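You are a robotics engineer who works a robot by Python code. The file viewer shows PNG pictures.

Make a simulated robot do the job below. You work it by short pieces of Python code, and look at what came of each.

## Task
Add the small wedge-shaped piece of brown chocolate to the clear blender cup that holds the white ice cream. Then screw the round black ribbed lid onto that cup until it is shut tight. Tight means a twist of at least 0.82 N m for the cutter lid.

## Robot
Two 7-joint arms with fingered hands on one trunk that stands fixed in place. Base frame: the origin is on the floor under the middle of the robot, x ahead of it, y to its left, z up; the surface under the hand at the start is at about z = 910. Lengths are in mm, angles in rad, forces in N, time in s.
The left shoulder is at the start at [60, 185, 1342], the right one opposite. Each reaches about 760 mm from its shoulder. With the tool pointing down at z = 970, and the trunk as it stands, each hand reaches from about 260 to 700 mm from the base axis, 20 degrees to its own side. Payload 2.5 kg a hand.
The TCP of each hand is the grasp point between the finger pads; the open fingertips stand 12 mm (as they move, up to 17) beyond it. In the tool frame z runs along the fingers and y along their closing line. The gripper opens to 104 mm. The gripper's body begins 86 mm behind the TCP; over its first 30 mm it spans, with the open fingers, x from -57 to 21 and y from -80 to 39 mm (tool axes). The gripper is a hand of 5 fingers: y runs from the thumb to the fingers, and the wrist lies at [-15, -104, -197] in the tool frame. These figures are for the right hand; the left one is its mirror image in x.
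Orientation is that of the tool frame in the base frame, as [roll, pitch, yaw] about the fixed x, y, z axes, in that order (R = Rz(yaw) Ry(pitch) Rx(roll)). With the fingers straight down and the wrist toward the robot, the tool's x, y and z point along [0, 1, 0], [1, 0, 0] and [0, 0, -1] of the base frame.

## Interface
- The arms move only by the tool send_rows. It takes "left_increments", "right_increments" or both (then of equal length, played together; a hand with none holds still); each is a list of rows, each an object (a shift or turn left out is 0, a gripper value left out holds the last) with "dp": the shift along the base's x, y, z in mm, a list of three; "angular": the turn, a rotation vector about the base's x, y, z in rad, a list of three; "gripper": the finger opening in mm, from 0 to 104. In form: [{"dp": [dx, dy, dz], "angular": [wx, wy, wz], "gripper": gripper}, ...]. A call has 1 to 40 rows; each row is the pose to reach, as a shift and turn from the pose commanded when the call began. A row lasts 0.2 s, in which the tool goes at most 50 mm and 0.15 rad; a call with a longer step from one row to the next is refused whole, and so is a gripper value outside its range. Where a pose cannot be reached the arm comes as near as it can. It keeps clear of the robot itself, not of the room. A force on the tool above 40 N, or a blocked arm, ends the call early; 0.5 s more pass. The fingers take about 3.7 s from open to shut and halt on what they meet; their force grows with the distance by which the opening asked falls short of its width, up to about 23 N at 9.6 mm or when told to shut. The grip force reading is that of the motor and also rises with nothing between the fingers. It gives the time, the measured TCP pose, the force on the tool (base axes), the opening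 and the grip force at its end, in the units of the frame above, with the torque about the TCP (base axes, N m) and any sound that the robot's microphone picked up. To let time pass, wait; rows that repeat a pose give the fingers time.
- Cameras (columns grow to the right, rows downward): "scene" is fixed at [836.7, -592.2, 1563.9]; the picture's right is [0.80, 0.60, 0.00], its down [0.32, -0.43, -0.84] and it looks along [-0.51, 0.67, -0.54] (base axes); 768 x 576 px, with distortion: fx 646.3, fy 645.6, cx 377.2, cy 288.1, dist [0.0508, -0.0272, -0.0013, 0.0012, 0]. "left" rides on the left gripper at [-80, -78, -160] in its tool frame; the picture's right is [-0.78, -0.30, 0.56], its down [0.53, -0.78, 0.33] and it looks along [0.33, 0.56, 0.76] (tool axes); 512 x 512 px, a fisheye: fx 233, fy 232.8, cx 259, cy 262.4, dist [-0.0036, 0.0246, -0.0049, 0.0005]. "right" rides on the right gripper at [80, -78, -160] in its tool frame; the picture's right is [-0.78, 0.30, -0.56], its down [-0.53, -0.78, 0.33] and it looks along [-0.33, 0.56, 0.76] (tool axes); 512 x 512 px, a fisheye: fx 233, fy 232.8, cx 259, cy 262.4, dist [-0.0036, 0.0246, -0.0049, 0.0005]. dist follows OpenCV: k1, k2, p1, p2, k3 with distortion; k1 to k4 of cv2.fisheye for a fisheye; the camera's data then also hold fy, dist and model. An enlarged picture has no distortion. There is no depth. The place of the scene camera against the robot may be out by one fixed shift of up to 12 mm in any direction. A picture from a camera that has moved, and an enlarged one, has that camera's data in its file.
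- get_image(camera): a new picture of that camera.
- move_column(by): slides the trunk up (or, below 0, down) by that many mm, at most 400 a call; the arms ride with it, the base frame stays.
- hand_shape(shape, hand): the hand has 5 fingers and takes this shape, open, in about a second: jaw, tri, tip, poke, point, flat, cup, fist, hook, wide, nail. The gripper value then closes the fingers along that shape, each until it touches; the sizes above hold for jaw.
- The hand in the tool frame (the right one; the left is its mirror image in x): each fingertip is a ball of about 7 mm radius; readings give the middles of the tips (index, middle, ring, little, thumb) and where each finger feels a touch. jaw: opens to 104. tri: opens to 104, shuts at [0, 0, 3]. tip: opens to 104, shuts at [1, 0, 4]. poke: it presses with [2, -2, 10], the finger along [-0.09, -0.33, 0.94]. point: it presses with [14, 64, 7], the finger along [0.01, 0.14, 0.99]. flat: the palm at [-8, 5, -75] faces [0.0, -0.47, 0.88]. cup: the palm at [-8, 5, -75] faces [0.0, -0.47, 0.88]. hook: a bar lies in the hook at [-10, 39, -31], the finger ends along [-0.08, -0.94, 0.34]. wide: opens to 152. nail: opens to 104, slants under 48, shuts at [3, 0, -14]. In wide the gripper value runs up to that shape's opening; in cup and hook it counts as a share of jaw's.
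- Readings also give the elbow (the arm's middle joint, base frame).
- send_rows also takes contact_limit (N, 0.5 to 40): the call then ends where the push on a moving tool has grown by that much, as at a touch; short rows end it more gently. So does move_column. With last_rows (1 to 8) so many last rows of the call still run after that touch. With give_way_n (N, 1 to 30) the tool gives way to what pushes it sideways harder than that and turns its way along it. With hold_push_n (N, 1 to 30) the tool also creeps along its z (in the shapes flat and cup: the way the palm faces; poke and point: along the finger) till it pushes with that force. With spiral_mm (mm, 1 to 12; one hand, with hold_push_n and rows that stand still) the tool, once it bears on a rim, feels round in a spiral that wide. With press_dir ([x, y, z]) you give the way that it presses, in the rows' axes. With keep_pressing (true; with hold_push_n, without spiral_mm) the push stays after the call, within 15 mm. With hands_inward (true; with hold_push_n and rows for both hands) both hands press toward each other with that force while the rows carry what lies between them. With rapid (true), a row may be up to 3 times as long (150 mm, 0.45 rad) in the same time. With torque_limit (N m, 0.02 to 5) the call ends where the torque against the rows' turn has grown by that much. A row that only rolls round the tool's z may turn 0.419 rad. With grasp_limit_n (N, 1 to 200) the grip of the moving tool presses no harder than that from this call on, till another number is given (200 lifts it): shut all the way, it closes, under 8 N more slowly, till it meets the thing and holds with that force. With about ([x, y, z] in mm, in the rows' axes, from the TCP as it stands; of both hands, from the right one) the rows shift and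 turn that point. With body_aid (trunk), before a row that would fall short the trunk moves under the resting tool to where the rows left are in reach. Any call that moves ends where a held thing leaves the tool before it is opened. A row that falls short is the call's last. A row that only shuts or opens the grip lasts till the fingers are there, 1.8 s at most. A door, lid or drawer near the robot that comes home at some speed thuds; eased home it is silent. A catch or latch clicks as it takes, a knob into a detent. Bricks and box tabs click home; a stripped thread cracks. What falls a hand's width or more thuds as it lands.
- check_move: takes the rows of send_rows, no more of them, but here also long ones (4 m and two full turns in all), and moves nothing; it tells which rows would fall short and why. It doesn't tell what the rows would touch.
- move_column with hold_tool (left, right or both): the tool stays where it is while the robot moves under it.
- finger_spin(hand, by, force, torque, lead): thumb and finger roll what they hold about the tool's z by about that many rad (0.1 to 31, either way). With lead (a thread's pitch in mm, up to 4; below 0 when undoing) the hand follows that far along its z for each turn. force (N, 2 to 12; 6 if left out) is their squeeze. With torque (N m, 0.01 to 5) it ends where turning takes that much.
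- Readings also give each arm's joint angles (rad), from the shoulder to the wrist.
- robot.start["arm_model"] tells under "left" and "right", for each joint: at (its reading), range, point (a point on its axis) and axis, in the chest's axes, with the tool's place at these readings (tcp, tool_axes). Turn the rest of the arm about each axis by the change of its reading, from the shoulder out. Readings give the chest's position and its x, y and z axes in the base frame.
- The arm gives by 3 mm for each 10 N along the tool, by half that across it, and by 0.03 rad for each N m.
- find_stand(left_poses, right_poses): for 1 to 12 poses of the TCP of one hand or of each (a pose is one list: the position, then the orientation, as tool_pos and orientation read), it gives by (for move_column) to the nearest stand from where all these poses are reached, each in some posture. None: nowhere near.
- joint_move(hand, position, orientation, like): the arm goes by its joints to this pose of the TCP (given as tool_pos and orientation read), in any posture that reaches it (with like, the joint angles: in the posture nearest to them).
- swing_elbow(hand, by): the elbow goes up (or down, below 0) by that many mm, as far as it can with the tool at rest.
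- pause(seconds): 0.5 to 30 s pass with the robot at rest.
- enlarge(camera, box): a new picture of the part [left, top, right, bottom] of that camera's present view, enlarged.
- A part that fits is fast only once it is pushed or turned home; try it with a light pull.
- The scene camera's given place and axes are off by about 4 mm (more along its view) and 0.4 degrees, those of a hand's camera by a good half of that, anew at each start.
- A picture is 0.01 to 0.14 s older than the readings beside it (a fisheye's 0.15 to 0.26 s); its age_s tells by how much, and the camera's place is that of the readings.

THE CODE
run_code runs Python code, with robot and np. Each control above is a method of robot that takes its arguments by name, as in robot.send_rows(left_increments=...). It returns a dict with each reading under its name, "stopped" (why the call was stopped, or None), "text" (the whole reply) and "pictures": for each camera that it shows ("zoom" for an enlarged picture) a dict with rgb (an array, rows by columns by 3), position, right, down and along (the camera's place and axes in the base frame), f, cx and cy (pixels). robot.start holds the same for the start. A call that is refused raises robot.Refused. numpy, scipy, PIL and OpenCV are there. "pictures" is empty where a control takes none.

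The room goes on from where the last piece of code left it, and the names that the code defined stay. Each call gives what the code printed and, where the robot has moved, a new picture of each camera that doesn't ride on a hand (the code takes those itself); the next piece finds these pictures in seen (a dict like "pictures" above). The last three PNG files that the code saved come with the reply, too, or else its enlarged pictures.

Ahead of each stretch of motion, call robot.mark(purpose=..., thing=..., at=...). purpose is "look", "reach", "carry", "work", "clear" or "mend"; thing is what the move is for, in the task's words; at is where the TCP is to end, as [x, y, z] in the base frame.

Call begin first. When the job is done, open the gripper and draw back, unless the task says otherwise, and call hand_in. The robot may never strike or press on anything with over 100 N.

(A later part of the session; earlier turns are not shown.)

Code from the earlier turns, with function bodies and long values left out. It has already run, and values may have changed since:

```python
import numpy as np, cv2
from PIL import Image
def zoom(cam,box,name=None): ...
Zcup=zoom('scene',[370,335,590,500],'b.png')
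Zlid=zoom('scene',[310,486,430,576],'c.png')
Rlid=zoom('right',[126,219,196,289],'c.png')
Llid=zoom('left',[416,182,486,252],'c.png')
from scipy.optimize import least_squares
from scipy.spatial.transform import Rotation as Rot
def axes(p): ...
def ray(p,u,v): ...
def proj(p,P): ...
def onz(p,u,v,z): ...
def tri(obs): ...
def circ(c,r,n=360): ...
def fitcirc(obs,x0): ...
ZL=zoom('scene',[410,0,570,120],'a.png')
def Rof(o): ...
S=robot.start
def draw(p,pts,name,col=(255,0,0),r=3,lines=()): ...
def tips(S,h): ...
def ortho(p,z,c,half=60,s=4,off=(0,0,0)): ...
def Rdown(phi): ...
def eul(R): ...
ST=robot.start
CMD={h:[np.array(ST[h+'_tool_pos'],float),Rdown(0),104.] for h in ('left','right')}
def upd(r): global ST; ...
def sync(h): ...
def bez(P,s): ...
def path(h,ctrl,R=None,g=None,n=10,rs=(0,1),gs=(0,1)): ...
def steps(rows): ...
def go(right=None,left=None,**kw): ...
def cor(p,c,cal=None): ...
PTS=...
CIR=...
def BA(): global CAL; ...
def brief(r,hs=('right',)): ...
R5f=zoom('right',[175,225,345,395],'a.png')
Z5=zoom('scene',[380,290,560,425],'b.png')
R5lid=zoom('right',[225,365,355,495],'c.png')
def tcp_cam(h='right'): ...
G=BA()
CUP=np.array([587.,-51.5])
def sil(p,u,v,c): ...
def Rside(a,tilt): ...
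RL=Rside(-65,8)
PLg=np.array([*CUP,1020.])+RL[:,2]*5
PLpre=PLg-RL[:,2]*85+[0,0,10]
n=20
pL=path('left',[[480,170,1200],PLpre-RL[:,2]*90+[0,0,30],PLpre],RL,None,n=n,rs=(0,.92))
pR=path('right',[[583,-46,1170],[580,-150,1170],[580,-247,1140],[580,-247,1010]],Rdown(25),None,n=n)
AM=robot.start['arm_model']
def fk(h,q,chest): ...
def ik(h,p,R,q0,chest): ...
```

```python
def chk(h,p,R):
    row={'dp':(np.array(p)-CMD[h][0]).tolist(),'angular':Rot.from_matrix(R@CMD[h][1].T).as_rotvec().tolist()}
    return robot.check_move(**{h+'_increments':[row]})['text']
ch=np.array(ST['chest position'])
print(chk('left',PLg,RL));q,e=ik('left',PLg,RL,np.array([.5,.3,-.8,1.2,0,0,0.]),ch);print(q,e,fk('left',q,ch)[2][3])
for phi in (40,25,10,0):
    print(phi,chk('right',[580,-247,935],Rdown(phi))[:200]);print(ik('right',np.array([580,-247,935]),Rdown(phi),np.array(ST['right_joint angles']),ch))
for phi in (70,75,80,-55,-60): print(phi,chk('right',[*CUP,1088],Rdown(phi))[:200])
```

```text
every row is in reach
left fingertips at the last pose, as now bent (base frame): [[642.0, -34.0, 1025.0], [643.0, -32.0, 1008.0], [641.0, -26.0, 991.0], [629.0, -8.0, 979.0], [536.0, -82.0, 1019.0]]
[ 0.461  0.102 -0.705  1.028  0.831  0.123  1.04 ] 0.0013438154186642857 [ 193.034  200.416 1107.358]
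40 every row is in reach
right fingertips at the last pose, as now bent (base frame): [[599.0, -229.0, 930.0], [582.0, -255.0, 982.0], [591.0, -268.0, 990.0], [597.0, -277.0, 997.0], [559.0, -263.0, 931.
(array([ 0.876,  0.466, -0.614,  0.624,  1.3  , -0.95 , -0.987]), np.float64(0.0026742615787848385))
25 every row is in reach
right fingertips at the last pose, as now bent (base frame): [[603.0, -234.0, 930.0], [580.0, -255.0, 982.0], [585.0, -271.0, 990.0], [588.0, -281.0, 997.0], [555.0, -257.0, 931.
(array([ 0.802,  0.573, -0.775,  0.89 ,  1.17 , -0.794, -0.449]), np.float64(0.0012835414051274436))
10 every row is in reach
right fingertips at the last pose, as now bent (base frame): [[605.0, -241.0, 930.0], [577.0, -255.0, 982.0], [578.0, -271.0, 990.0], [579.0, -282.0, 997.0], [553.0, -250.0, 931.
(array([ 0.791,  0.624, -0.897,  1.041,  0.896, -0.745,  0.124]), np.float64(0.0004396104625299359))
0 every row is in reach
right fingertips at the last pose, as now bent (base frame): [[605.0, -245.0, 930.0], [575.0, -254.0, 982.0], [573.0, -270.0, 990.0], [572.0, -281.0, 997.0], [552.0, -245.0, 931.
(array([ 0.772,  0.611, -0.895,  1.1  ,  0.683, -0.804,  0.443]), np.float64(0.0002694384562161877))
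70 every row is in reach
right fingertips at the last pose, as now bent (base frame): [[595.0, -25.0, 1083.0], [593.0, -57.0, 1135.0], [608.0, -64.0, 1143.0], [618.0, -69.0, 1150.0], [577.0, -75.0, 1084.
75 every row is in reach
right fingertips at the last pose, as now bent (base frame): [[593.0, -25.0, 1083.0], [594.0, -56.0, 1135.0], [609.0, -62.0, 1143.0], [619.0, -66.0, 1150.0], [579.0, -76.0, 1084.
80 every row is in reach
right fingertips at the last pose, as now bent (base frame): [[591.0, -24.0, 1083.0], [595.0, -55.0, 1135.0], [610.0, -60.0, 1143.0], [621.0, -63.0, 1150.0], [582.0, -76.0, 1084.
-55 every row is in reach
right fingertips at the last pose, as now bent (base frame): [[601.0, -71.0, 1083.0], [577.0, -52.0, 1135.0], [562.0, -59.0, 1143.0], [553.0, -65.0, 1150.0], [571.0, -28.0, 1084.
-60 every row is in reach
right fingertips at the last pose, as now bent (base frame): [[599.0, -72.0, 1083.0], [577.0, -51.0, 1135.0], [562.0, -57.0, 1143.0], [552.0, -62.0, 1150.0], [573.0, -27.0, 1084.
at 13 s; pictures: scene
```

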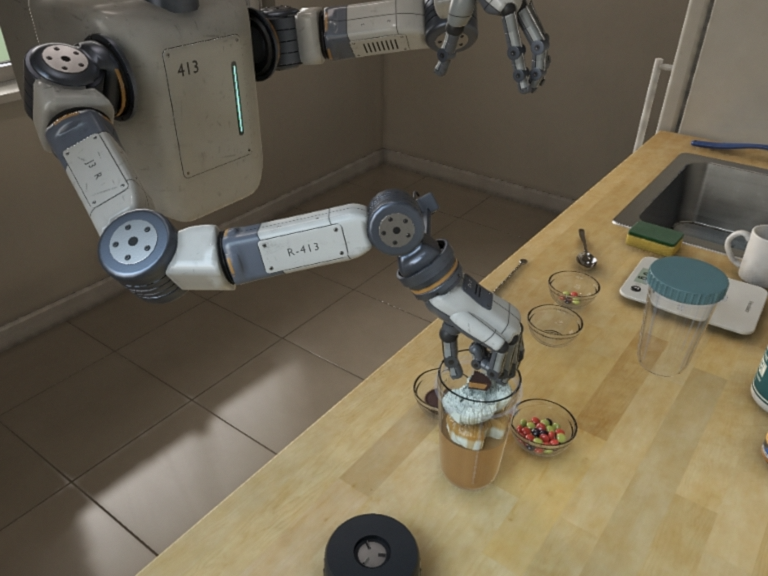

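```python
n=18
pL=path('left',[[480,170,1200],PLpre-RL[:,2]*90+[0,0,30],PLpre],RL,None,n=n,rs=(0,.95))
pR=path('right',[[583,-46,1165],[580,-150,1150],[581,-247,1110],[581,-247,1000]],Rdown(20),None,n=n)
print(steps(pL[0]),steps(pR[0]))
for b in pR[0]: print((CMD['right'][0]+b['dp']).round(),end=' ')
robot.mark(purpose='reach',thing='round black ribbed lid (right hand) and clear blender cup (left hand)',at=[581,-247,935])
r=go(right=pR,left=pL);brief(r,('right','left'))
assert not r['stopped']
r=upd(robot.hand_shape(shape='wide',hand='right'))
r=upd(robot.hand_shape(shape='wide',hand='left'));brief(r,('right','left'))
CMD['right'][2]=CMD['left'][2]=152
S6=ST
pr,R6=tcp_cam('right');pl_,L6=tcp_cam('left');print(pr,pl_)
Image.fromarray(R6['rgb']).resize((1024,1024),Image.LANCZOS).save('r.png')
Image.fromarray(L6['rgb']).resize((1024,1024),Image.LANCZOS).save('l.png')
```

```text
(np.float64(32.706611610093745), np.float64(0.1362030553165815)) (np.float64(27.85306415928669), np.float64(0.007576831100940054))
[ 583.  -46. 1074.] [ 583.  -47. 1082.] [ 583.  -49. 1093.] [ 583.  -54. 1107.] [ 583.  -63. 1119.] [ 582.  -78. 1129.] [ 582.  -98. 1134.] [ 582. -122. 1135.] [ 581. -148. 1129.] [ 581. -174. 1119.] [ 581. -197. 1104.] [ 581. -216. 1086.] [ 581. -231. 1066.] [ 581. -240. 1046.] [ 581. -244. 1028.] [ 581. -246. 1013.] [ 581. -247. 1003.] [ 581. -247. 1000.] t 16.6 stopped: None
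right {'tool_pos': [580.4, -244.8, 999.8], 'orientation': [-3.138, -0.004, 1.92], 'contact_force': [-0.1, 0.0, 0.5], 'ft_torque': [0.0, -0.01, -0.02], 'finger_gap': 39.9, 'grasp_force': 0.0, 'shape': 'tip', 'fingertips': [[0.7, 26.0, 4.1], [-9.3, -4.3, -46.3], [-24.6, -6.4, -55.8], [-37.3, -8.6, -61.8], [0.7, -27.6, 3.2]], 'joint angles': [0.853, 0.691, -0.815, 1.157, 1.059, -0.922, -0.112], 'elbow': [233.6, -346.9, 1211.3], "joints allow a turn about the tool's z of": [1.92, -0.698]}
left {'tool_pos': [552.2, 20.4, 1041.7], 'orientation': [-3.12, 1.429, 2.031], 'contact_force': [0.0, 0.6, -0.8], 'ft_torque': [-0.02, 0.01, 0.02], 'finger_gap': 103.7, 'grasp_force': 0.2, 'shape': 'jaw', 'fingertips': [[-5.7, 58.6, 2.7], [10.3, 58.9, 4.4], [28.1, 59.6, 0.5], [43.1, 56.9, -18.9], [0.2, -59.7, 2.4]], 'joint angles': [0.262, 0.353, -0.586, 1.422, 0.237, -0.01, 1.688], 'elbow': [143.3, 265.7, 1099.5], "joints allow a turn about the tool's z of": [1.047, -2.443]}
t 18.4 stopped: None
right {'tool_pos': [580.4, -244.8, 999.7], 'orientation': [-3.137, -0.004, 1.918], 'contact_force': [0.2, -0.7, 0.1], 'ft_torque': [-0.03, -0.04, 0.0], 'finger_gap': 151.9, 'grasp_force': 0.1, 'shape': 'wide', 'fingertips': [[5.9, 83.3, -15.6], [-11.2, 82.3, -12.7], [-27.8, 83.8, -17.3], [-45.0, 75.0, -34.7], [-0.1, -83.8, -14.8]], 'joint angles': [0.852, 0.693, -0.815, 1.157, 1.059, -0.92, -0.11], 'elbow': [231.4, -346.2, 1211.1]}
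left {'tool_pos': [552.1, 20.5, 1041.7], 'orientation': [-3.12, 1.429, 2.031], 'contact_force': [0.1, 0.3, 1.4], 'ft_torque': [-0.01, 0.01, 0.0], 'finger_gap': 149.6, 'grasp_force': 0.0, 'shape': 'wide', 'fingertips': [[-6.1, 81.6, -13.5], [11.0, 78.7, -11.0], [28.2, 81.6, -15.3], [43.9, 73.1, -32.8], [0.4, -82.8, -14.6]], 'joint angles': [0.262, 0.354, -0.586, 1.424, 0.237, -0.012, 1.688], 'elbow': [143.3, 265.7, 1099.5]}
[ 580.757 -244.332  998.825] [ 552.524   21.853 1041.859]
at 18 s; pictures: scene, r.png, l.png
```

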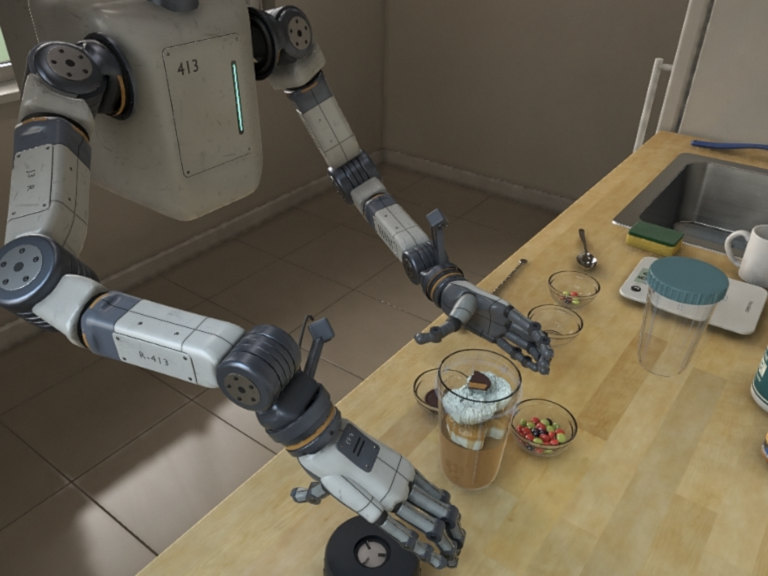

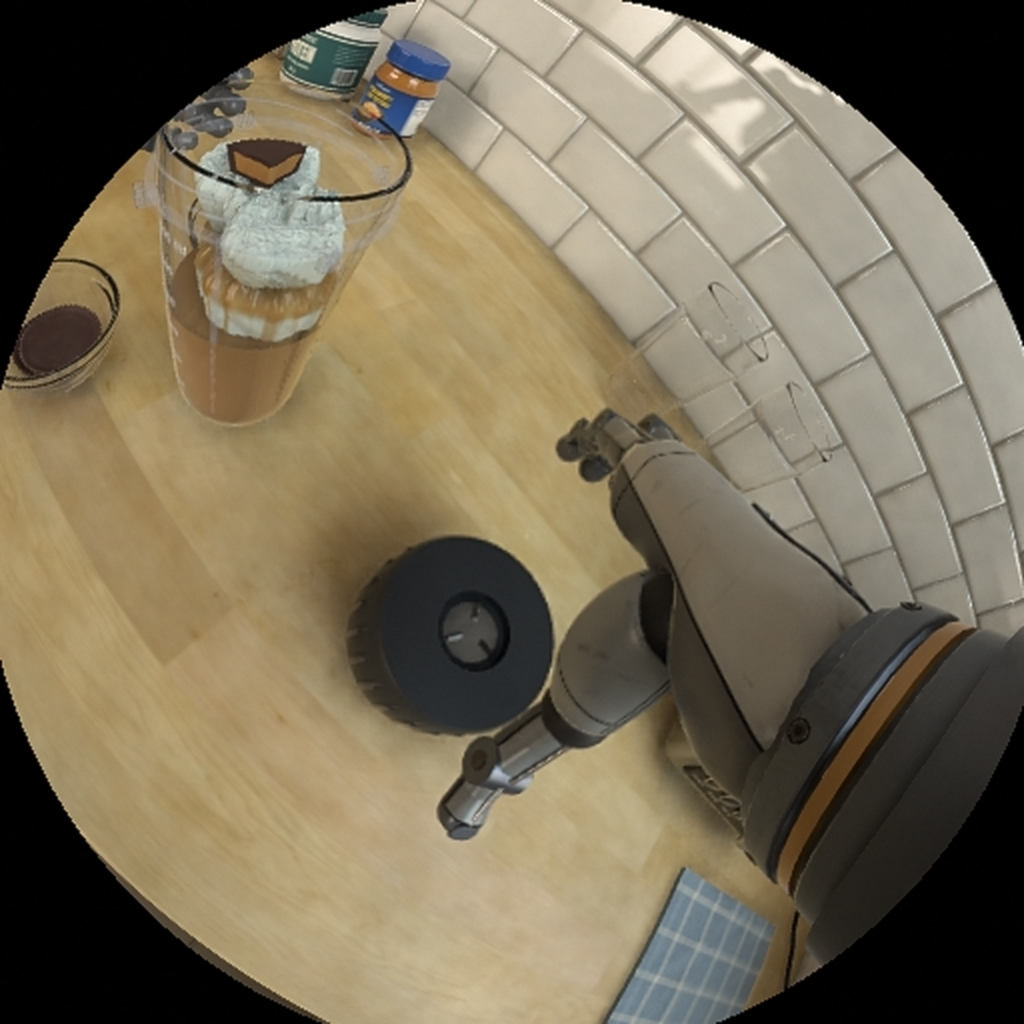

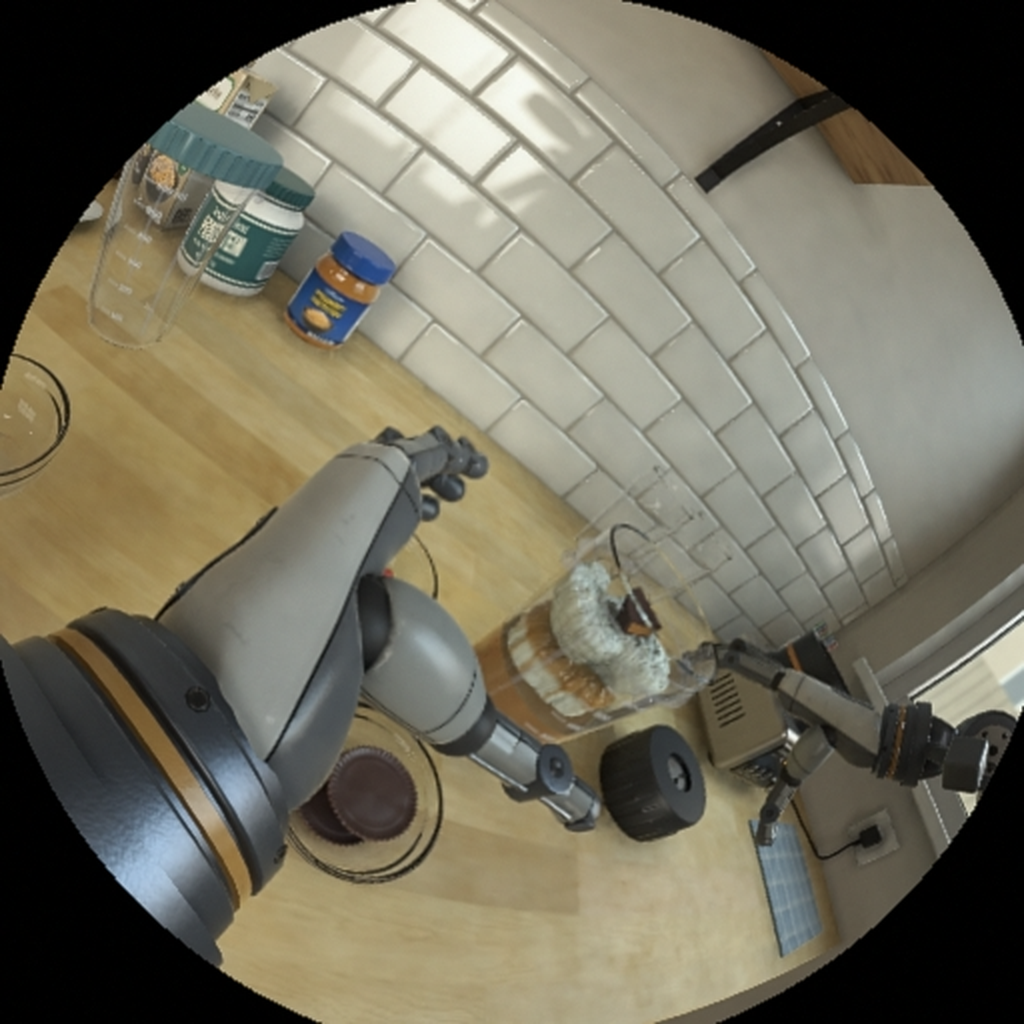

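```python
R6lid=zoom('right',[165,258,285,378],'a.png')
R6cup=zoom('right',[60,20,220,180],'b.png')
L6cup=zoom('left',[250,248,375,373],'c.png')
L6lid=zoom('left',[290,355,365,430])
```

```text
a.png (512, 512, 3) {'position': array([ 481.1, -196. , 1159.5]), 'right': array([ 0.546, -0.63 ,  0.552]), 'down': array([-0.549, -0.767, -0.332]), 'along': array([ 0.632, -0.122, -0.765]), 'f': 858.6, 'cx': 404.3, 'cy': 17.2, 'age_s': 0.177}
b.png (512, 512, 3) {'position': array([ 481.1, -196. , 1159.5]), 'right': array([ 0.546, -0.63 ,  0.552]), 'down': array([-0.549, -0.767, -0.332]), 'along': array([ 0.632, -0.122, -0.765]), 'f': 260.2, 'cx': 557.8, 'cy': 557.8, 'age_s': 0.177}
c.png (512, 512, 3) {'position': array([ 419.7,  122. , 1143.9]), 'right': array([ 0.013, -0.723,  0.691]), 'down': array([-0.599, -0.559, -0.573]), 'along': array([ 0.801, -0.406, -0.44 ]), 'f': 808.2, 'cx': 33.5, 'cy': 54.9, 'age_s': 0.195}
None (512, 512, 3) {'position': array([ 419.7,  122. , 1143.9]), 'right': array([ 0.013, -0.723,  0.691]), 'down': array([-0.599, -0.559, -0.573]), 'along': array([ 0.801, -0.406, -0.44 ]), 'f': 967.8, 'cx': -103.9, 'cy': -409.4, 'age_s': 0.195}
at 18 s; pictures: a.png, b.png, c.png
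```

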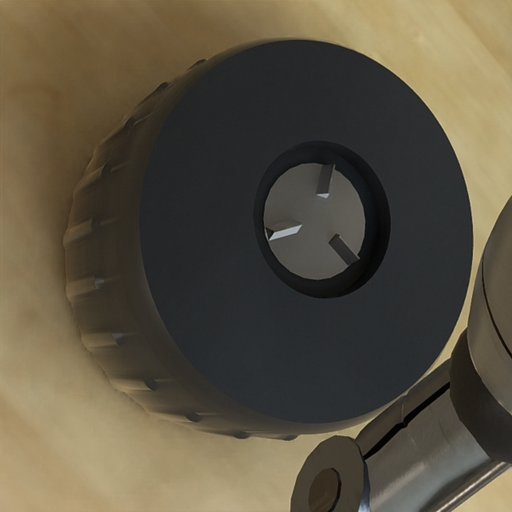

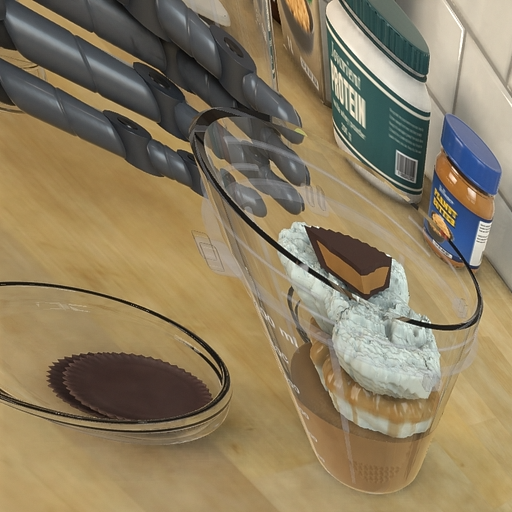

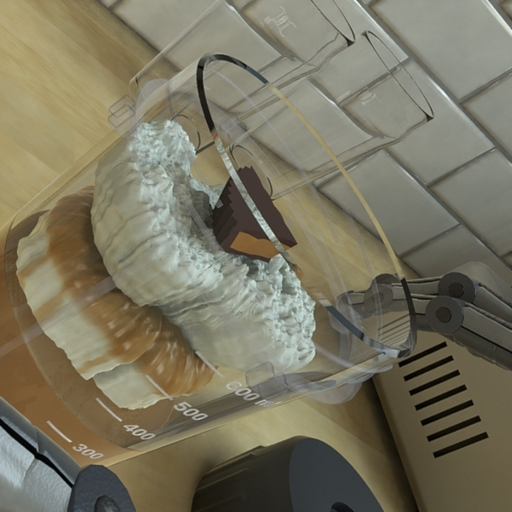

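```python
Image.fromarray((255*(L6lid['rgb']/255.)**0.6).astype(np.uint8)).save('a.png')
L6h=zoom('left',[340,305,470,435],'b.png')
Z6=zoom('scene',[390,250,590,400],'c.png')
```

```text
b.png (512, 512, 3) {'position': array([ 419.7,  122. , 1143.9]), 'right': array([ 0.013, -0.723,  0.691]), 'down': array([-0.599, -0.559, -0.573]), 'along': array([ 0.801, -0.406, -0.44 ]), 'f': 262.4, 'cx': -50.9, 'cy': -50.9, 'age_s': 0.195}
c.png (576, 768, 3) {'position': array([ 836.7, -592.2, 1563.9]), 'right': array([0.797, 0.603, 0.   ]), 'down': array([ 0.324, -0.428, -0.844]), 'along': array([-0.509,  0.673, -0.537]), 'f': 2481.3, 'cx': -46.6, 'cy': 146.2, 'age_s': 0.025}
at 18 s; pictures: a.png, b.png, c.png
```

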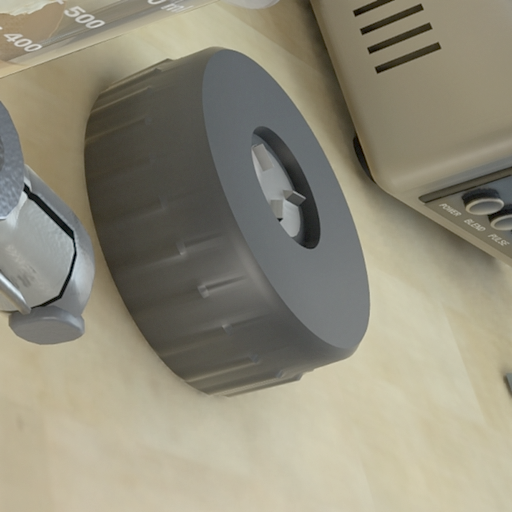

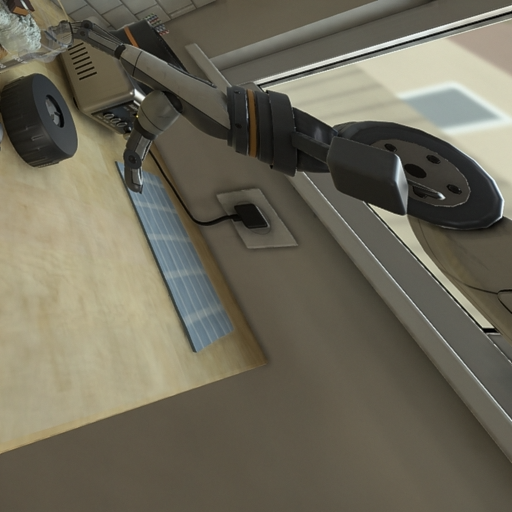

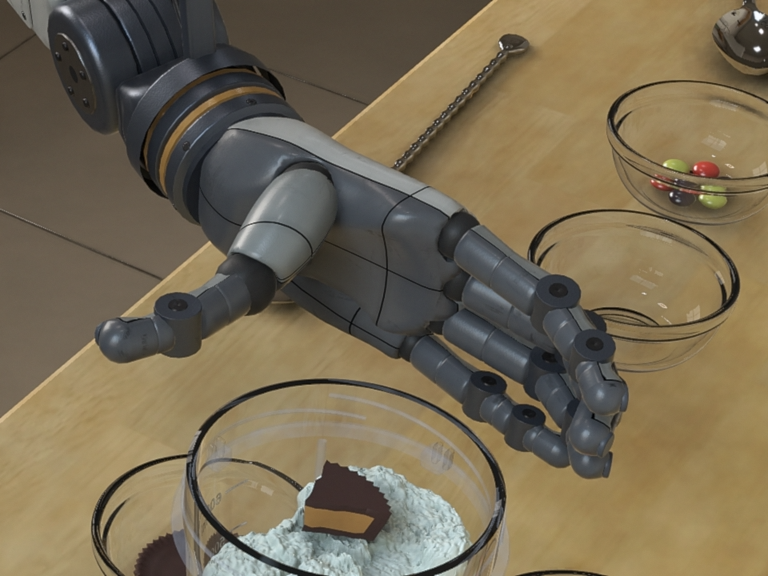

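```python
PTS['lidhub'].append(('r',R6lid,314,221.5));PTS['lidtop'].append(('r',R6lid,321.5,219));PTS['lidtop'].append(('l',L6lid,285.5,187))
PTS['wA']+= [('r',R6cup,392,258),('s',Z6,391,514)];PTS['wapex']+=[('r',R6cup,363,274),('l',L6cup,297,244),('s',Z6,304,505)];PTS['wB']+=[('r',R6cup,303,224),('s',Z6,326,461)]
CIR['rim'][1].append(('r',R6cup,[(196,135),(220,112),(240,215),(380,308),(445,326),(479,300),(455,250),(207,172)]))
CIR['rim'][1].append(('l',L6cup,[(215,56),(199,80),(215,135),(345,322),(398,353),(413,320),(345,175),(255,74),(260,220)]))
CIR['lid'][1].append(('r',R6lid,[(141,215),(295,39),(472,240),(310,422),(175,105),(185,355),(430,108),(432,365)]))
CIR['lid'][1].append(('l',L6lid,[(202,100),(225,49),(370,300),(260,270),(320,145),(340,347)]))
G=BA()
print('lid base',fitcirc([(cor(R5lid,'r'),[(133,155),(143,103),(143,198),(170,63)]),(cor(Rlid,'r'),[(270,398),(180,370),(140,322),(330,385)]),(cor(L6lid,'l'),[(85,150),(105,260),(160,360),(200,391)]),(cor(R6lid,'r'),[(65,260),(80,335),(130,400),(78,185)])],[581,-250,911,52]))
print('lid from R6',fitcirc([(cor(R6lid,'r'),CIR['lid'][1][-2][2]),(cor(L6lid,'l'),CIR['lid'][1][-1][2])],[581,-250,961,48]))
for uv in [(171,58),(190,55),(210,48),(302,378),(320,367),(345,359),(240,394)]: print(uv,sil(cor(L6lid,'l'),*uv,G['lid'][:2]))
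def intool(p,u,v,S,h,x):
    o,d=ray(p,u,v);R=Rof(S[h+'_orientation']);o=(o-S[h+'_tool_pos'])@R;d=d@R;return o+d*(x-o[0])/d[0]
for n,(u,v,x) in dict(iMCP=(470,55,-12),iPIP=(492,256,-19),iDIP=(518,362,-16),itip=(549,421,-6),mPIP=(607,230,0),mDIP=(600,355,1),tMCP=(215,130,-3),tIP=(154,263,-12),ttip=(150,336,0)).items(): print(n,intool(cor(ZL,'s'),u,v,S,'left',x))
```

```text
{'s': array([ 3.895, -5.231, -6.93 , -0.008,  0.005, -0.008]), 'r': array([ 0.718, -0.199,  2.464, -0.002, -0.   ,  0.004]), 'l': array([ 1.063, -1.782,  4.513,  0.005, -0.001, -0.003])} rms 0.5140213967515627 1.9272455810206444
apex [ 399.705 -242.996  918.796] [1.157 0.697 1.215]
A [ 422.462 -229.471  918.844] [1.173 0.689 1.192]
B [ 391.769 -218.517  918.44 ] [1.171 0.68  1.257]
apexb [ 399.954 -243.166  908.05 ] [1.3   0.733 1.409]
lidhub [ 582.849 -250.385  956.162] [1.15  0.784 1.181]
lidtop [ 582.521 -250.385  960.701] [1.108 0.785 0.946]
tab [ 579.839 -105.295 1051.408] [1.242 0.819 0.974]
wA [ 602.861  -46.073 1063.32 ] [1.019 0.736 0.783]
wapex [ 579.892  -58.43  1063.218] [1.011 0.707 0.707]
wapexb [ 580.369  -59.342 1053.462] [1.087 0.791 1.086]
wB [ 573.053  -33.326 1061.063] [1.059 0.742 0.792]
rim [ 588.481  -51.441 1074.175   46.918] [0.972 0.652 0.677 0.164]
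lid [ 583.28  -250.461  960.826   47.993] [1.079 0.713 0.856 0.215]
lid base (array([ 582.88 , -250.634,  908.836,   51.31 ]), np.float64(1.673255909776728))
lid from R6 (array([ 583.127, -250.085,  960.805,   48.021]), np.float64(0.8094919109598493))
(171, 58) (np.float64(940.6), np.float64(52.3))
(190, 55) (np.float64(948.8), np.float64(50.6))
(210, 48) (np.float64(958.0), np.float64(50.0))
(302, 378) (np.float64(940.2), np.float64(52.8))
(320, 367) (np.float64(947.9), np.float64(51.2))
(345, 359) (np.float64(957.6), np.float64(50.8))
(240, 394) (np.float64(915.1), np.float64(53.0))
iMCP [-12.     31.209 -78.356]
iPIP [-19.     46.122 -36.796]
iDIP [-16.     54.677 -13.089]
itip [-6.    60.044  2.144]
mPIP [  0.     65.611 -42.179]
mDIP [  1.     67.752 -13.442]
tMCP [ -3.    -41.004 -51.421]
tIP [-12.    -50.908 -19.392]
ttip [  0.    -58.128   2.435]
at 18 s; pictures: none, as the robot has not moved
```

```python
CUP=np.array([588.,-51.4]);LID=np.array([582.8,-250.4])
CMD['right'][0]=(pr+ST['right_tool_pos'])/2;CMD['left'][0]=(pl_+ST['left_tool_pos'])/2
PLg=np.array([*CUP,1020.])+RL[:,2]*3
PRg=np.array([*LID,951.5])+5*Rdown(20)[:,0]
pL=path('left',[PLg-RL[:,2]*30,PLg],RL,106,n=8)
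pR=path('right',[PRg],None,118,n=8)
robot.mark(purpose='reach',thing='round black ribbed lid (right hand) and clear blender cup (left hand)',at=PRg.tolist())
r=go(right=pR,left=pL,grasp_limit_n=200);brief(r,('right','left'))
pr,R7=tcp_cam('right');pl_,L7=tcp_cam('left');print(pr,pl_);S7=ST
for h,c,p in (('right',[*LID,961.5],pr),('left',[*CUP,1020],pl_)): print(h,(np.array(c)-p)@Rof(ST[h+'_orientation']))
R7z=zoom('right',[165,225,345,405],'a.png')
L7z=zoom('left',[175,205,375,405],'b.png')
Z7=zoom('scene',[290,315,638,576],'c.png')
```

```text
t 20.5 stopped: None
right {'tool_pos': [581.2, -246.1, 951.6], 'orientation': [-3.139, -0.004, 1.92], 'contact_force': [-0.6, -0.4, -0.3], 'ft_torque': [-0.02, -0.02, 0.03], 'finger_gap': 122.0, 'grasp_force': 1.5, 'shape': 'wide', 'fingertips': [[6.3, 66.0, -2.5], [-10.4, 66.4, 0.8], [-26.9, 66.1, -4.2], [-43.8, 63.8, -23.8], [0.6, -68.0, -3.5]], 'joint angles': [0.81, 0.616, -0.819, 1.0, 1.075, -0.805, -0.218], 'elbow': [234.4, -326.4, 1198.7], "joints allow a turn about the tool's z of": [1.745, -0.524]}
left {'tool_pos': [589.5, -54.7, 1019.0], 'orientation': [-3.121, 1.43, 2.028], 'contact_force': [0.2, 0.4, -1.3], 'ft_torque': [-0.02, 0.03, 0.0], 'finger_gap': 110.3, 'grasp_force': 14.2, 'shape': 'wide', 'fingertips': [[-6.8, 59.2, 1.8], [10.9, 59.8, 3.5], [27.1, 61.0, -0.8], [42.1, 57.4, -20.3], [0.2, -62.1, -0.6]], 'joint angles': [0.426, 0.059, -0.595, 1.021, 0.18, 0.099, 1.592], 'elbow': [189.8, 191.4, 1105.2], "joints allow a turn about the tool's z of": [0.524, -2.094]}
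[ 581.255 -246.023  951.68 ] [ 589.581  -53.298 1019.518]
right [-4.602 -0.071 -9.839]
left [-0.14  -0.63  -2.433]
a.png (512, 512, 3) {'position': array([ 481.2, -198. , 1112.2]), 'right': array([ 0.546, -0.63 ,  0.552]), 'down': array([-0.55 , -0.767, -0.331]), 'along': array([ 0.632, -0.123, -0.765]), 'f': 545.7, 'cx': 268.5, 'cy': 98.6, 'age_s': 0.171}
b.png (512, 512, 3) {'position': array([ 456.9,   47.2, 1121.4]), 'right': array([ 0.012, -0.723,  0.691]), 'down': array([-0.597, -0.56 , -0.575]), 'along': array([ 0.802, -0.406, -0.438]), 'f': 481.2, 'cx': 208.8, 'cy': 135.7, 'age_s': 0.189}
c.png (576, 768, 3) {'position': array([ 836.7, -592.2, 1563.9]), 'right': array([0.797, 0.603, 0.   ]), 'down': array([ 0.324, -0.428, -0.844]), 'along': array([-0.509,  0.673, -0.537]), 'f': 1436.1, 'cx': 193.6, 'cy': -59.8, 'age_s': 0.018}
at 21 s; pictures: scene, a.png, b.png, c.png
```

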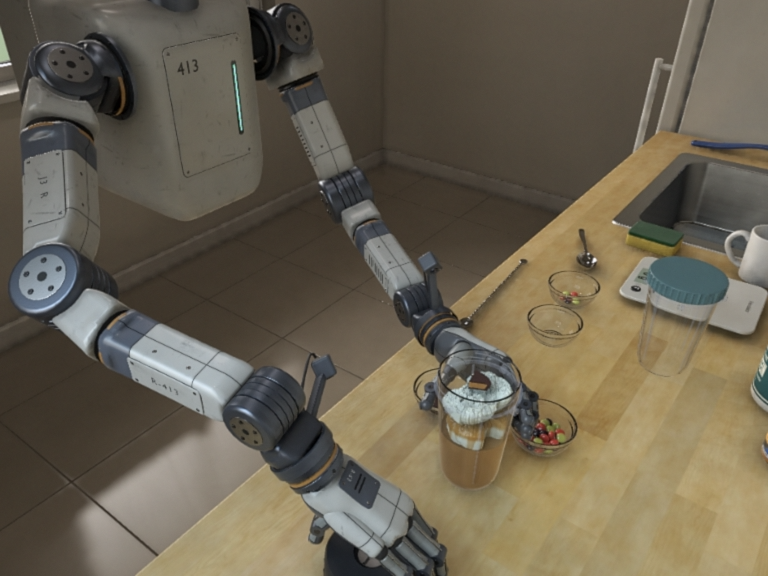

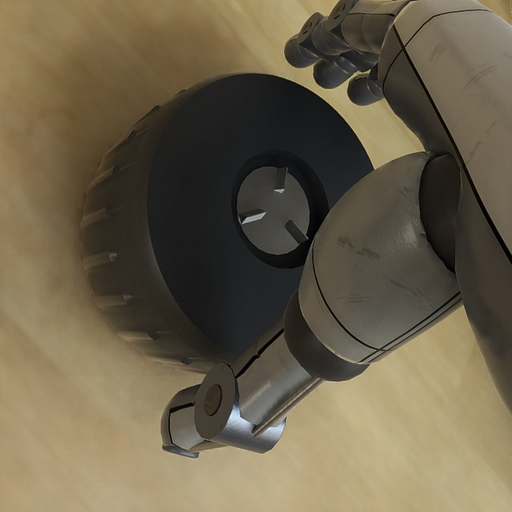

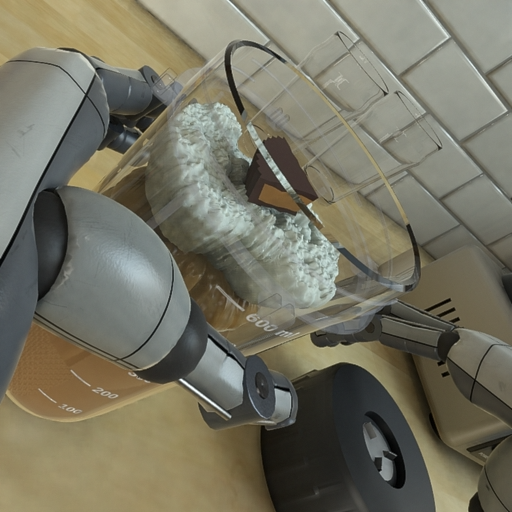

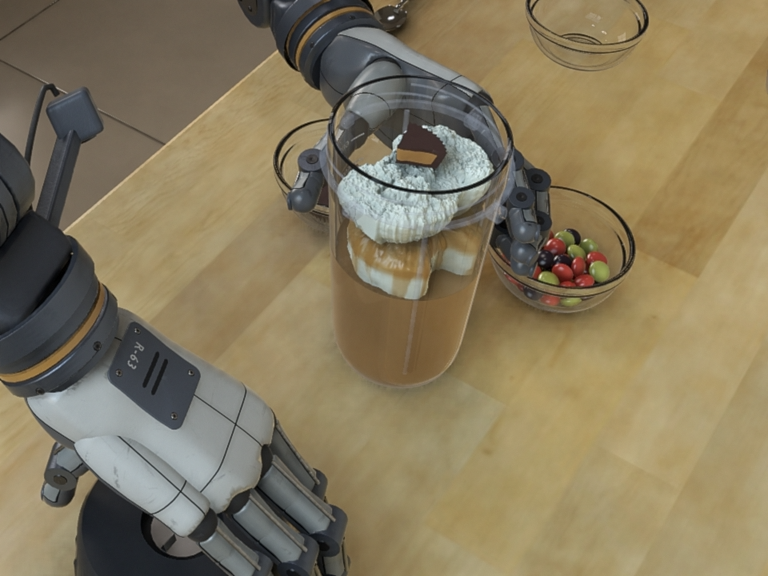

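```python
gl=[101,96,91,86,81,76,76,76];gr=[113,108,103,98,94,90,90,90]
r=upd(robot.send_rows(left_increments=[{'gripper':g} for g in gl],right_increments=[{'gripper':g} for g in gr]));brief(r,('right','left'))
CMD['left'][2]=76;CMD['right'][2]=90
pr,R8=tcp_cam('right');pl_,L8=tcp_cam('left');print(pr,pl_);S8=ST
R8z=zoom('right',[165,225,345,405],'a.png')
L8z=zoom('left',[175,205,375,405],'b.png')
Z8=zoom('scene',[290,315,638,576],'c.png')
```

```text
t 26.5 stopped: None
right {'tool_pos': [581.5, -245.6, 955.7], 'orientation': [3.141, -0.003, 1.918], 'contact_force': [-0.6, -0.7, 4.5], 'mean force': [-0.16, -0.01, 1.21], 'ft_torque': [0.03, -0.09, 0.02], 'finger_gap': 97.4, 'grasp_force': 14.8, 'shape': 'wide', 'fingertips': [[6.6, 58.3, 3.5], [-11.1, 55.3, 3.4], [-28.0, 51.1, -0.1], [-43.3, 51.0, -16.5], [0.5, -56.0, 3.5]], 'touch': [[5.6, 49.8, -7.3], [-10.9, 50.0, 2.8], [-25.3, 46.3, 0.0], None, [0.4, -48.6, -5.7]], 'joint angles': [0.813, 0.618, -0.819, 1.004, 1.077, -0.808, -0.216], 'elbow': [232.7, -330.4, 1194.9], "joints allow a turn about the tool's z of": [1.745, -0.524]}
left {'tool_pos': [589.2, -54.0, 1018.9], 'orientation': [-3.108, 1.432, 2.04], 'contact_force': [-1.8, 0.6, -0.1], 'mean force': [-0.52, 0.06, 0.2], 'ft_torque': [-0.03, 0.03, -0.03], 'finger_gap': 90.9, 'grasp_force': 22.1, 'shape': 'wide', 'fingertips': [[-5.7, 52.9, 5.3], [10.4, 47.7, 4.0], [26.9, 50.0, -0.5], [43.5, 49.5, -15.6], [-0.5, -49.7, 3.5]], 'touch': [[-7.7, 42.0, -18.3], [11.0, 42.7, 4.4], None, None, [-2.0, -42.7, -15.0]], 'joint angles': [0.422, 0.061, -0.595, 1.026, 0.182, 0.094, 1.593], 'elbow': [185.4, 189.8, 1104.8], "joints allow a turn about the tool's z of": [0.524, -2.094]}
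[ 581.793 -245.801  954.807] [ 588.519  -54.179 1020.383]
a.png (512, 512, 3) {'position': array([ 481.3, -197.6, 1115. ]), 'right': array([ 0.545, -0.628,  0.555]), 'down': array([-0.547, -0.768, -0.334]), 'along': array([ 0.636, -0.122, -0.762]), 'f': 545.7, 'cx': 268.5, 'cy': 98.6, 'age_s': 0.185}
b.png (512, 512, 3) {'position': array([ 456. ,   46.7, 1122.1]), 'right': array([ 0.012, -0.72 ,  0.694]), 'down': array([-0.598, -0.561, -0.572]), 'along': array([ 0.801, -0.408, -0.438]), 'f': 481.2, 'cx': 208.8, 'cy': 135.7, 'age_s': 0.203}
c.png (576, 768, 3) {'position': array([ 836.7, -592.2, 1563.9]), 'right': array([0.797, 0.603, 0.   ]), 'down': array([ 0.324, -0.428, -0.844]), 'along': array([-0.509,  0.673, -0.537]), 'f': 1436.1, 'cx': 193.6, 'cy': -59.8, 'age_s': 0.032}
at 27 s; pictures: scene, a.png, b.png, c.png
```

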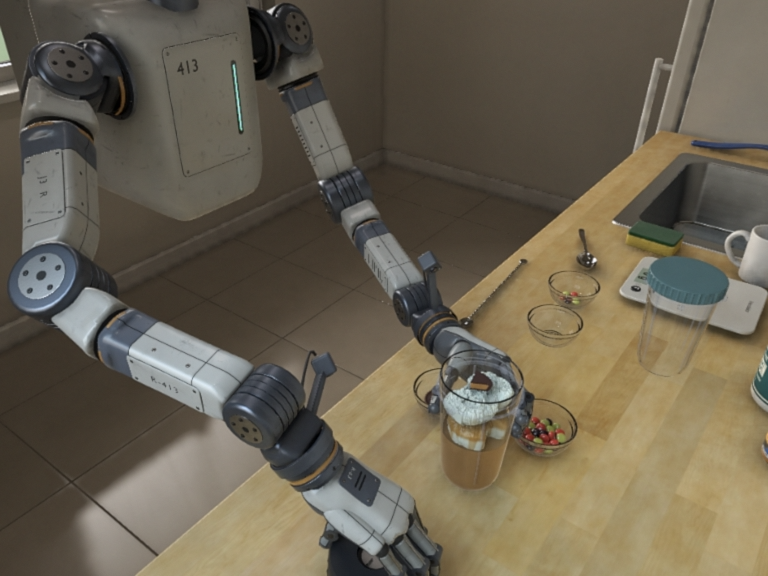

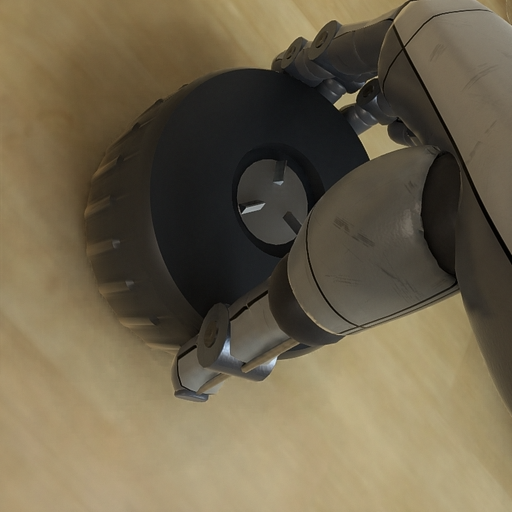

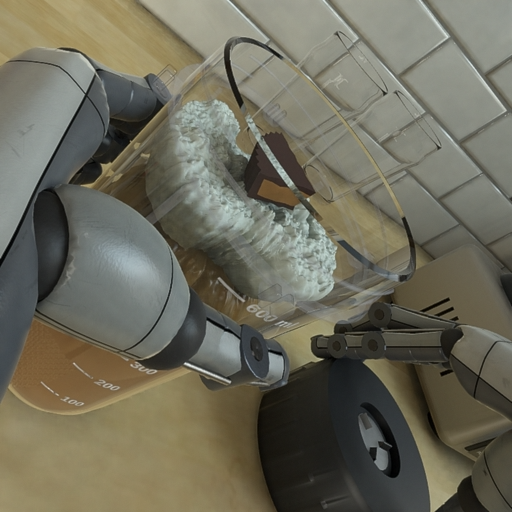

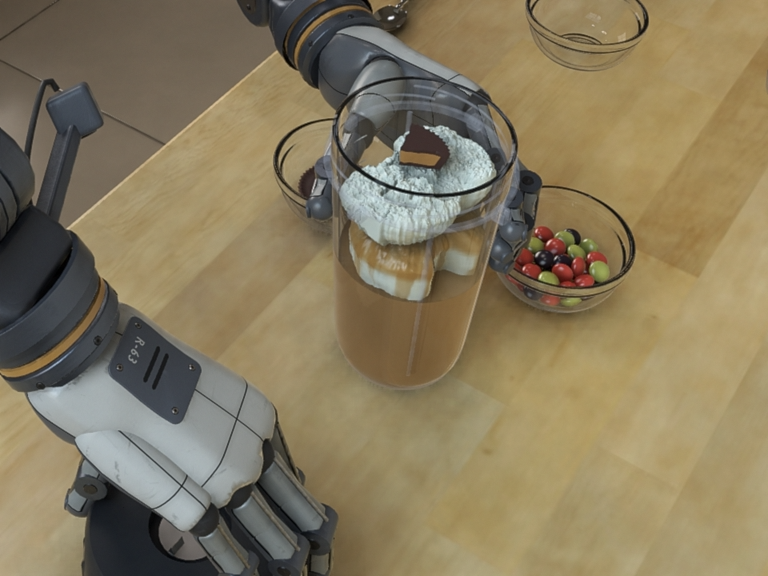

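```python
Z8cup=zoom('scene',[370,335,590,500],'a.png')
def cmp(a,b,name):
    ga=cv2.cvtColor(a['rgb'],cv2.COLOR_RGB2GRAY);gb=cv2.cvtColor(b['rgb'],cv2.COLOR_RGB2GRAY)
    Image.fromarray(np.dstack([ga,gb,gb])).save(name)
cmp(Zcup,Z8cup,'a.png')
from scipy.ndimage import map_coordinates,gaussian_filter
def ring(x,r,h=0,t=None):
    t=np.linspace(0,2*np.pi,120,endpoint=False) if t is None else t
    R=Rot.from_rotvec([x[3],x[4],0]).as_matrix()
    return np.array(x[:3])+np.stack([r*np.cos(t),r*np.sin(t),np.full(len(t),h)],1)@R.T
def ridge(p,x,r,w=3.5,thr=35):
    g=gaussian_filter(p['rgb'].astype(float).mean(2),1.0);P=ring(x,r);q=proj(p,P)
    T=np.roll(q,-1,0)-np.roll(q,1,0);N=np.stack([T[:,1],-T[:,0]],1);N/=np.linalg.norm(N,axis=1)[:,None]
    sc_=p['f']/((P.mean(0)-p['position'])@p['along']);s=np.arange(-w*sc_,w*sc_,.25);out=[]
    for a,nn in zip(q,N):
        uv=a+s[:,None]*nn
        if uv.min()<0 or uv[:,0].max()>g.shape[1]-1 or uv[:,1].max()>g.shape[0]-1: continue
        v=map_coordinates(g,[uv[:,1],uv[:,0]],order=1);i=v.argmin()
        if 3<i<len(s)-4 and min(v[:i].max(),v[i:].max())-v[i]>thr and v[i]<75:
            wt=np.clip(v[i]+18-v,0,None)*(abs(s-s[i])<1.5*sc_);out.append(a+(s@wt/wt.sum())*nn)
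    return out
def ringres(p,pts,x,r,h=0):
    q=proj(p,ring(x,r,h,np.linspace(0,2*np.pi,720,endpoint=False)));T=np.roll(q,-1,0)-np.roll(q,1,0);N=np.stack([T[:,1],-T[:,0]],1);N/=np.linalg.norm(N,axis=1)[:,None]
    pts=np.array(pts,float);i=np.linalg.norm(pts[:,None]-q[None],axis=2).argmin(1)
    return ((pts-q[i])*N[i]).sum(1)*((np.array(x[:3])-p['position'])@p['along'])/p['f']
def fitrim(ps,x0,r=47.0):
    x=np.array(x0,float)
    for w in (5,3):
        obs=[(p,ridge(p,x,r,w)) for p in ps]
        s=least_squares(lambda x:np.concatenate([ringres(p,o,x,r) for p,o in obs if len(o)]),x,loss='soft_l1',f_scale=.3,x_scale=[1,1,1,.02,.02]);x=s.x
    print('rim',x[:3],np.degrees(x[3:]),[len(o) for p,o in obs],np.median(abs(s.fun)));return x
x7=fitrim([cor(Z7,'s'),cor(L7z,'l')],[588,-51.4,1074.5,0,0])
x8=fitrim([cor(Z8,'s'),cor(L8z,'l')],[590,-51,1074.5,0,0])
R8cup=zoom('right',[110,10,240,140],'b.png')
x8b=fitrim([cor(Z8cup,'s'),cor(L8z,'l'),cor(R8cup,'r')],x8)
draw(cor(R8cup,'r'),[],'b.png',lines=[ring(x8b,47)])
L8lid=zoom('left',[270,335,370,435])
def gam(p,g=.6):
    q=dict(p);q['rgb']=(255*(p['rgb']/255.)**g).astype(np.uint8);return q
xl=[583.1,-250.4,960.8,0,0]
draw(gam(cor(L8lid,'l')),[],'c1.png',lines=[ring(xl,48),ring(xl,51.3,-52)])
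draw(gam(cor(R8z,'r')),[],'c2.png',lines=[ring(xl,48),ring(xl,51.3,-52)])
Image.fromarray(np.hstack([np.array(Image.open('c1.png')),np.array(Image.open('c2.png'))])).save('c.png')
import os;os.remove('c1.png');os.remove('c2.png')
```

```text
a.png (576, 768, 3) {'position': array([ 836.7, -592.2, 1563.9]), 'right': array([0.797, 0.603, 0.   ]), 'down': array([ 0.324, -0.428, -0.844]), 'along': array([-0.509,  0.673, -0.537]), 'f': 2262.8, 'cx': 26.5, 'cy': -163.9, 'age_s': 0.032}
rim [ 588.572  -51.672 1075.06 ] [ 0.082 -0.257] [92, 46] 0.1498869323078803
rim [ 591.432  -52.327 1075.467] [-0.006  0.175] [97, 49] 0.1496612243956741
b.png (512, 512, 3) {'position': array([ 481.3, -197.6, 1115. ]), 'right': array([ 0.545, -0.628,  0.555]), 'down': array([-0.547, -0.768, -0.334]), 'along': array([ 0.636, -0.122, -0.762]), 'f': 249.2, 'cx': 534.4, 'cy': 534.4, 'age_s': 0.185}
rim [ 591.536  -52.259 1075.308] [0.049 0.337] [109, 48, 25] 0.26398459015232756
None (512, 512, 3) {'position': array([ 456. ,   46.7, 1122.1]), 'right': array([ 0.012, -0.72 ,  0.694]), 'down': array([-0.598, -0.561, -0.572]), 'along': array([ 0.801, -0.408, -0.438]), 'f': 752.3, 'cx': -4.9, 'cy': -243.0, 'age_s': 0.203}
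at 27 s; pictures: a.png, b.png, c.png
```

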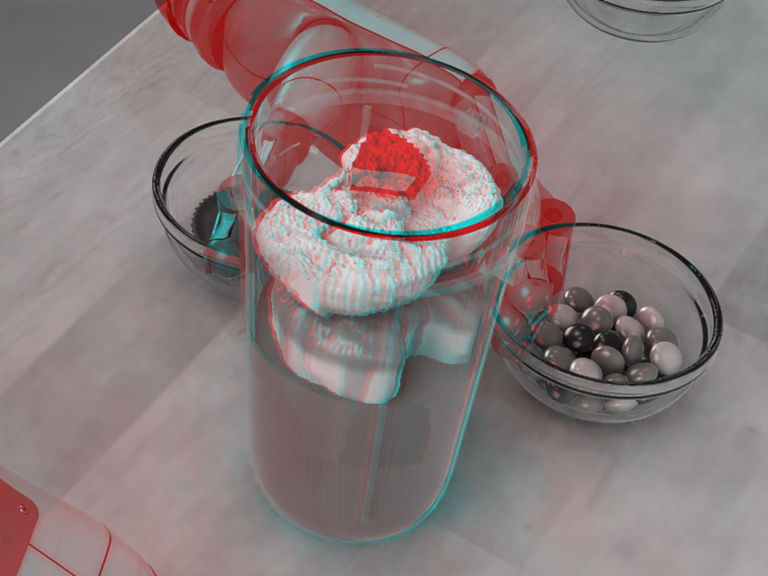

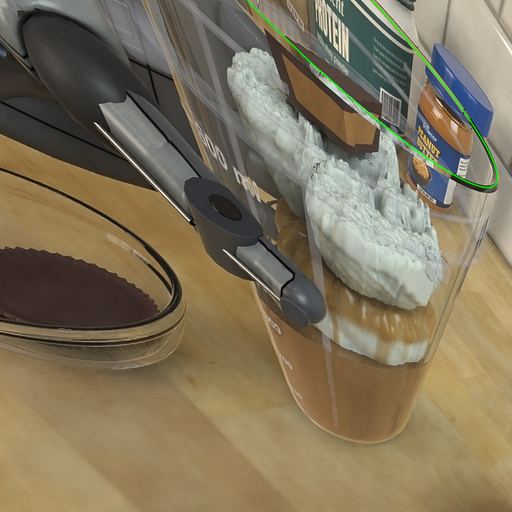

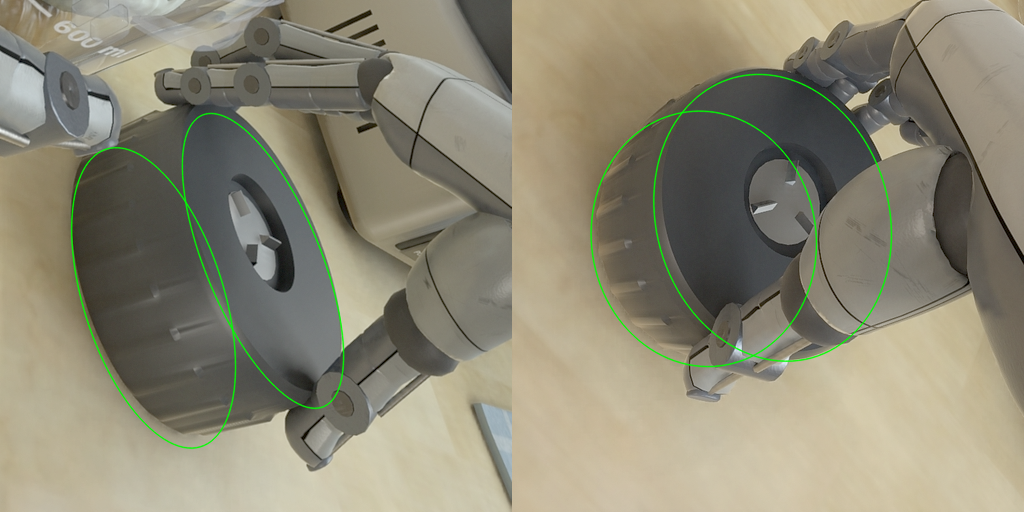

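```python
CUP=np.array([591.4,-52.3])
CMD['right'][0]=(pr+ST['right_tool_pos'])/2
T=np.array([*CUP,1136.])+4.5*Rdown(66)[:,0]-2*Rdown(66)[:,1]
p0=CMD['right'][0]
pR=path('right',[p0+[0,0,120],[580,-235,1190],[T[0],T[1]-10,1175],T],Rdown(66),None,n=16,rs=(.2,1))
for b in pR[0]: print((CMD['right'][0]+b['dp']).round(),end=' ')
c=robot.check_move(right_increments=pR[0]);print(steps(pR[0]),c['text']);assert 'every row' in c['text']
robot.mark(purpose='carry',thing='round black ribbed lid',at=[T[0],T[1],1108])
r=go(right=pR);brief(r,('right','left'))
pr,R9=tcp_cam('right');pl_,L9=tcp_cam('left');print(pr,pl_);S9=ST
R9z=zoom('right',[165,225,345,405],'a.png')
L9z=zoom('left',[225,175,425,375],'b.png')
Z9=zoom('scene',[380,270,590,427],'c.png')
```

```text
[ 582. -246.  960.] [ 582. -246.  973.] [ 582. -245.  995.] [ 582. -243. 1023.] [ 582. -237. 1055.] [ 582. -226. 1088.] [ 582. -208. 1117.] [ 583. -184. 1140.] [ 583. -154. 1154.] [ 584. -124. 1160.] [ 585.  -96. 1159.] [ 586.  -75. 1155.] [ 586.  -62. 1148.] [ 586.  -55. 1142.] [ 586.  -53. 1137.] [ 586.  -52. 1136.] (np.float64(34.19382795030427), np.float64(0.098247989431192)) every row is in reach
right fingertips at the last pose, as now bent (base frame): [[604.0, 2.0, 1129.0], [618.0, -7.0, 1128.0], [632.0, -18.0, 1132.0], [646.0, -24.0, 1148.0], [563.0, -104.0, 1129.0]]
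t 30.1 stopped: None
right {'tool_pos': [585.1, -51.6, 1131.5], 'orientation': [3.139, -0.001, 2.722], 'contact_force': [-1.0, -0.8, -1.8], 'ft_torque': [0.01, 0.02, 0.02], 'finger_gap': 97.5, 'grasp_force': 18.5, 'shape': 'wide', 'fingertips': [[6.7, 55.8, 2.8], [-10.5, 54.2, 4.7], [-26.7, 50.1, -0.1], [-43.3, 51.0, -16.5], [0.1, -57.3, 2.2]], 'touch': [[5.3, 48.8, -5.0], [-10.1, 49.1, 5.2], [-25.1, 44.8, 0.1], None, [1.4, -49.8, -4.1]], 'joint angles': [1.265, 0.264, -0.845, 0.871, 1.346, -1.337, -0.735], 'elbow': [318.3, -239.5, 1276.8], "joints allow a turn about the tool's z of": [2.269, -0.175]}
left {'tool_pos': [590.2, -53.8, 1018.7], 'orientation': [-3.108, 1.43, 2.04], 'contact_force': [0.0, 0.2, 1.3], 'ft_torque': [0.02, 0.07, 0.07], 'finger_gap': 91.4, 'grasp_force': 23.1, 'shape': 'wide', 'fingertips': [[-5.8, 52.0, 5.1], [10.9, 48.0, 5.5], [26.9, 50.0, -0.5], [43.5, 49.5, -15.6], [-0.5, -49.7, 3.5]], 'touch': [[-7.5, 42.4, -17.5], [10.3, 43.2, 4.3], None, None, [-1.9, -43.6, -15.8]], 'joint angles': [0.422, 0.061, -0.593, 1.033, 0.18, 0.089, 1.592], 'elbow': [186.4, 190.1, 1102.2]}
[ 584.86   -51.613 1132.123] [ 589.626  -53.497 1019.784]
a.png (512, 512, 3) {'position': array([ 480. ,  -90.7, 1292. ]), 'right': array([ 0.83 , -0.049,  0.556]), 'down': array([ 0.171, -0.926, -0.337]), 'along': array([ 0.532,  0.374, -0.76 ]), 'f': 545.7, 'cx': 268.5, 'cy': 98.6, 'age_s': 0.173}
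b.png (512, 512, 3) {'position': array([ 457.2,   47.2, 1121.8]), 'right': array([ 0.012, -0.722,  0.692]), 'down': array([-0.598, -0.56 , -0.573]), 'along': array([ 0.801, -0.407, -0.439]), 'f': 455.2, 'cx': 76.2, 'cy': 218.5, 'age_s': 0.191}
c.png (576, 768, 3) {'position': array([ 836.7, -592.2, 1563.9]), 'right': array([0.797, 0.603, 0.   ]), 'down': array([ 0.324, -0.428, -0.844]), 'along': array([-0.509,  0.673, -0.537]), 'f': 2371.3, 'cx': -9.1, 'cy': 66.4, 'age_s': 0.02}
at 30 s; pictures: scene, a.png, b.png, c.png
```

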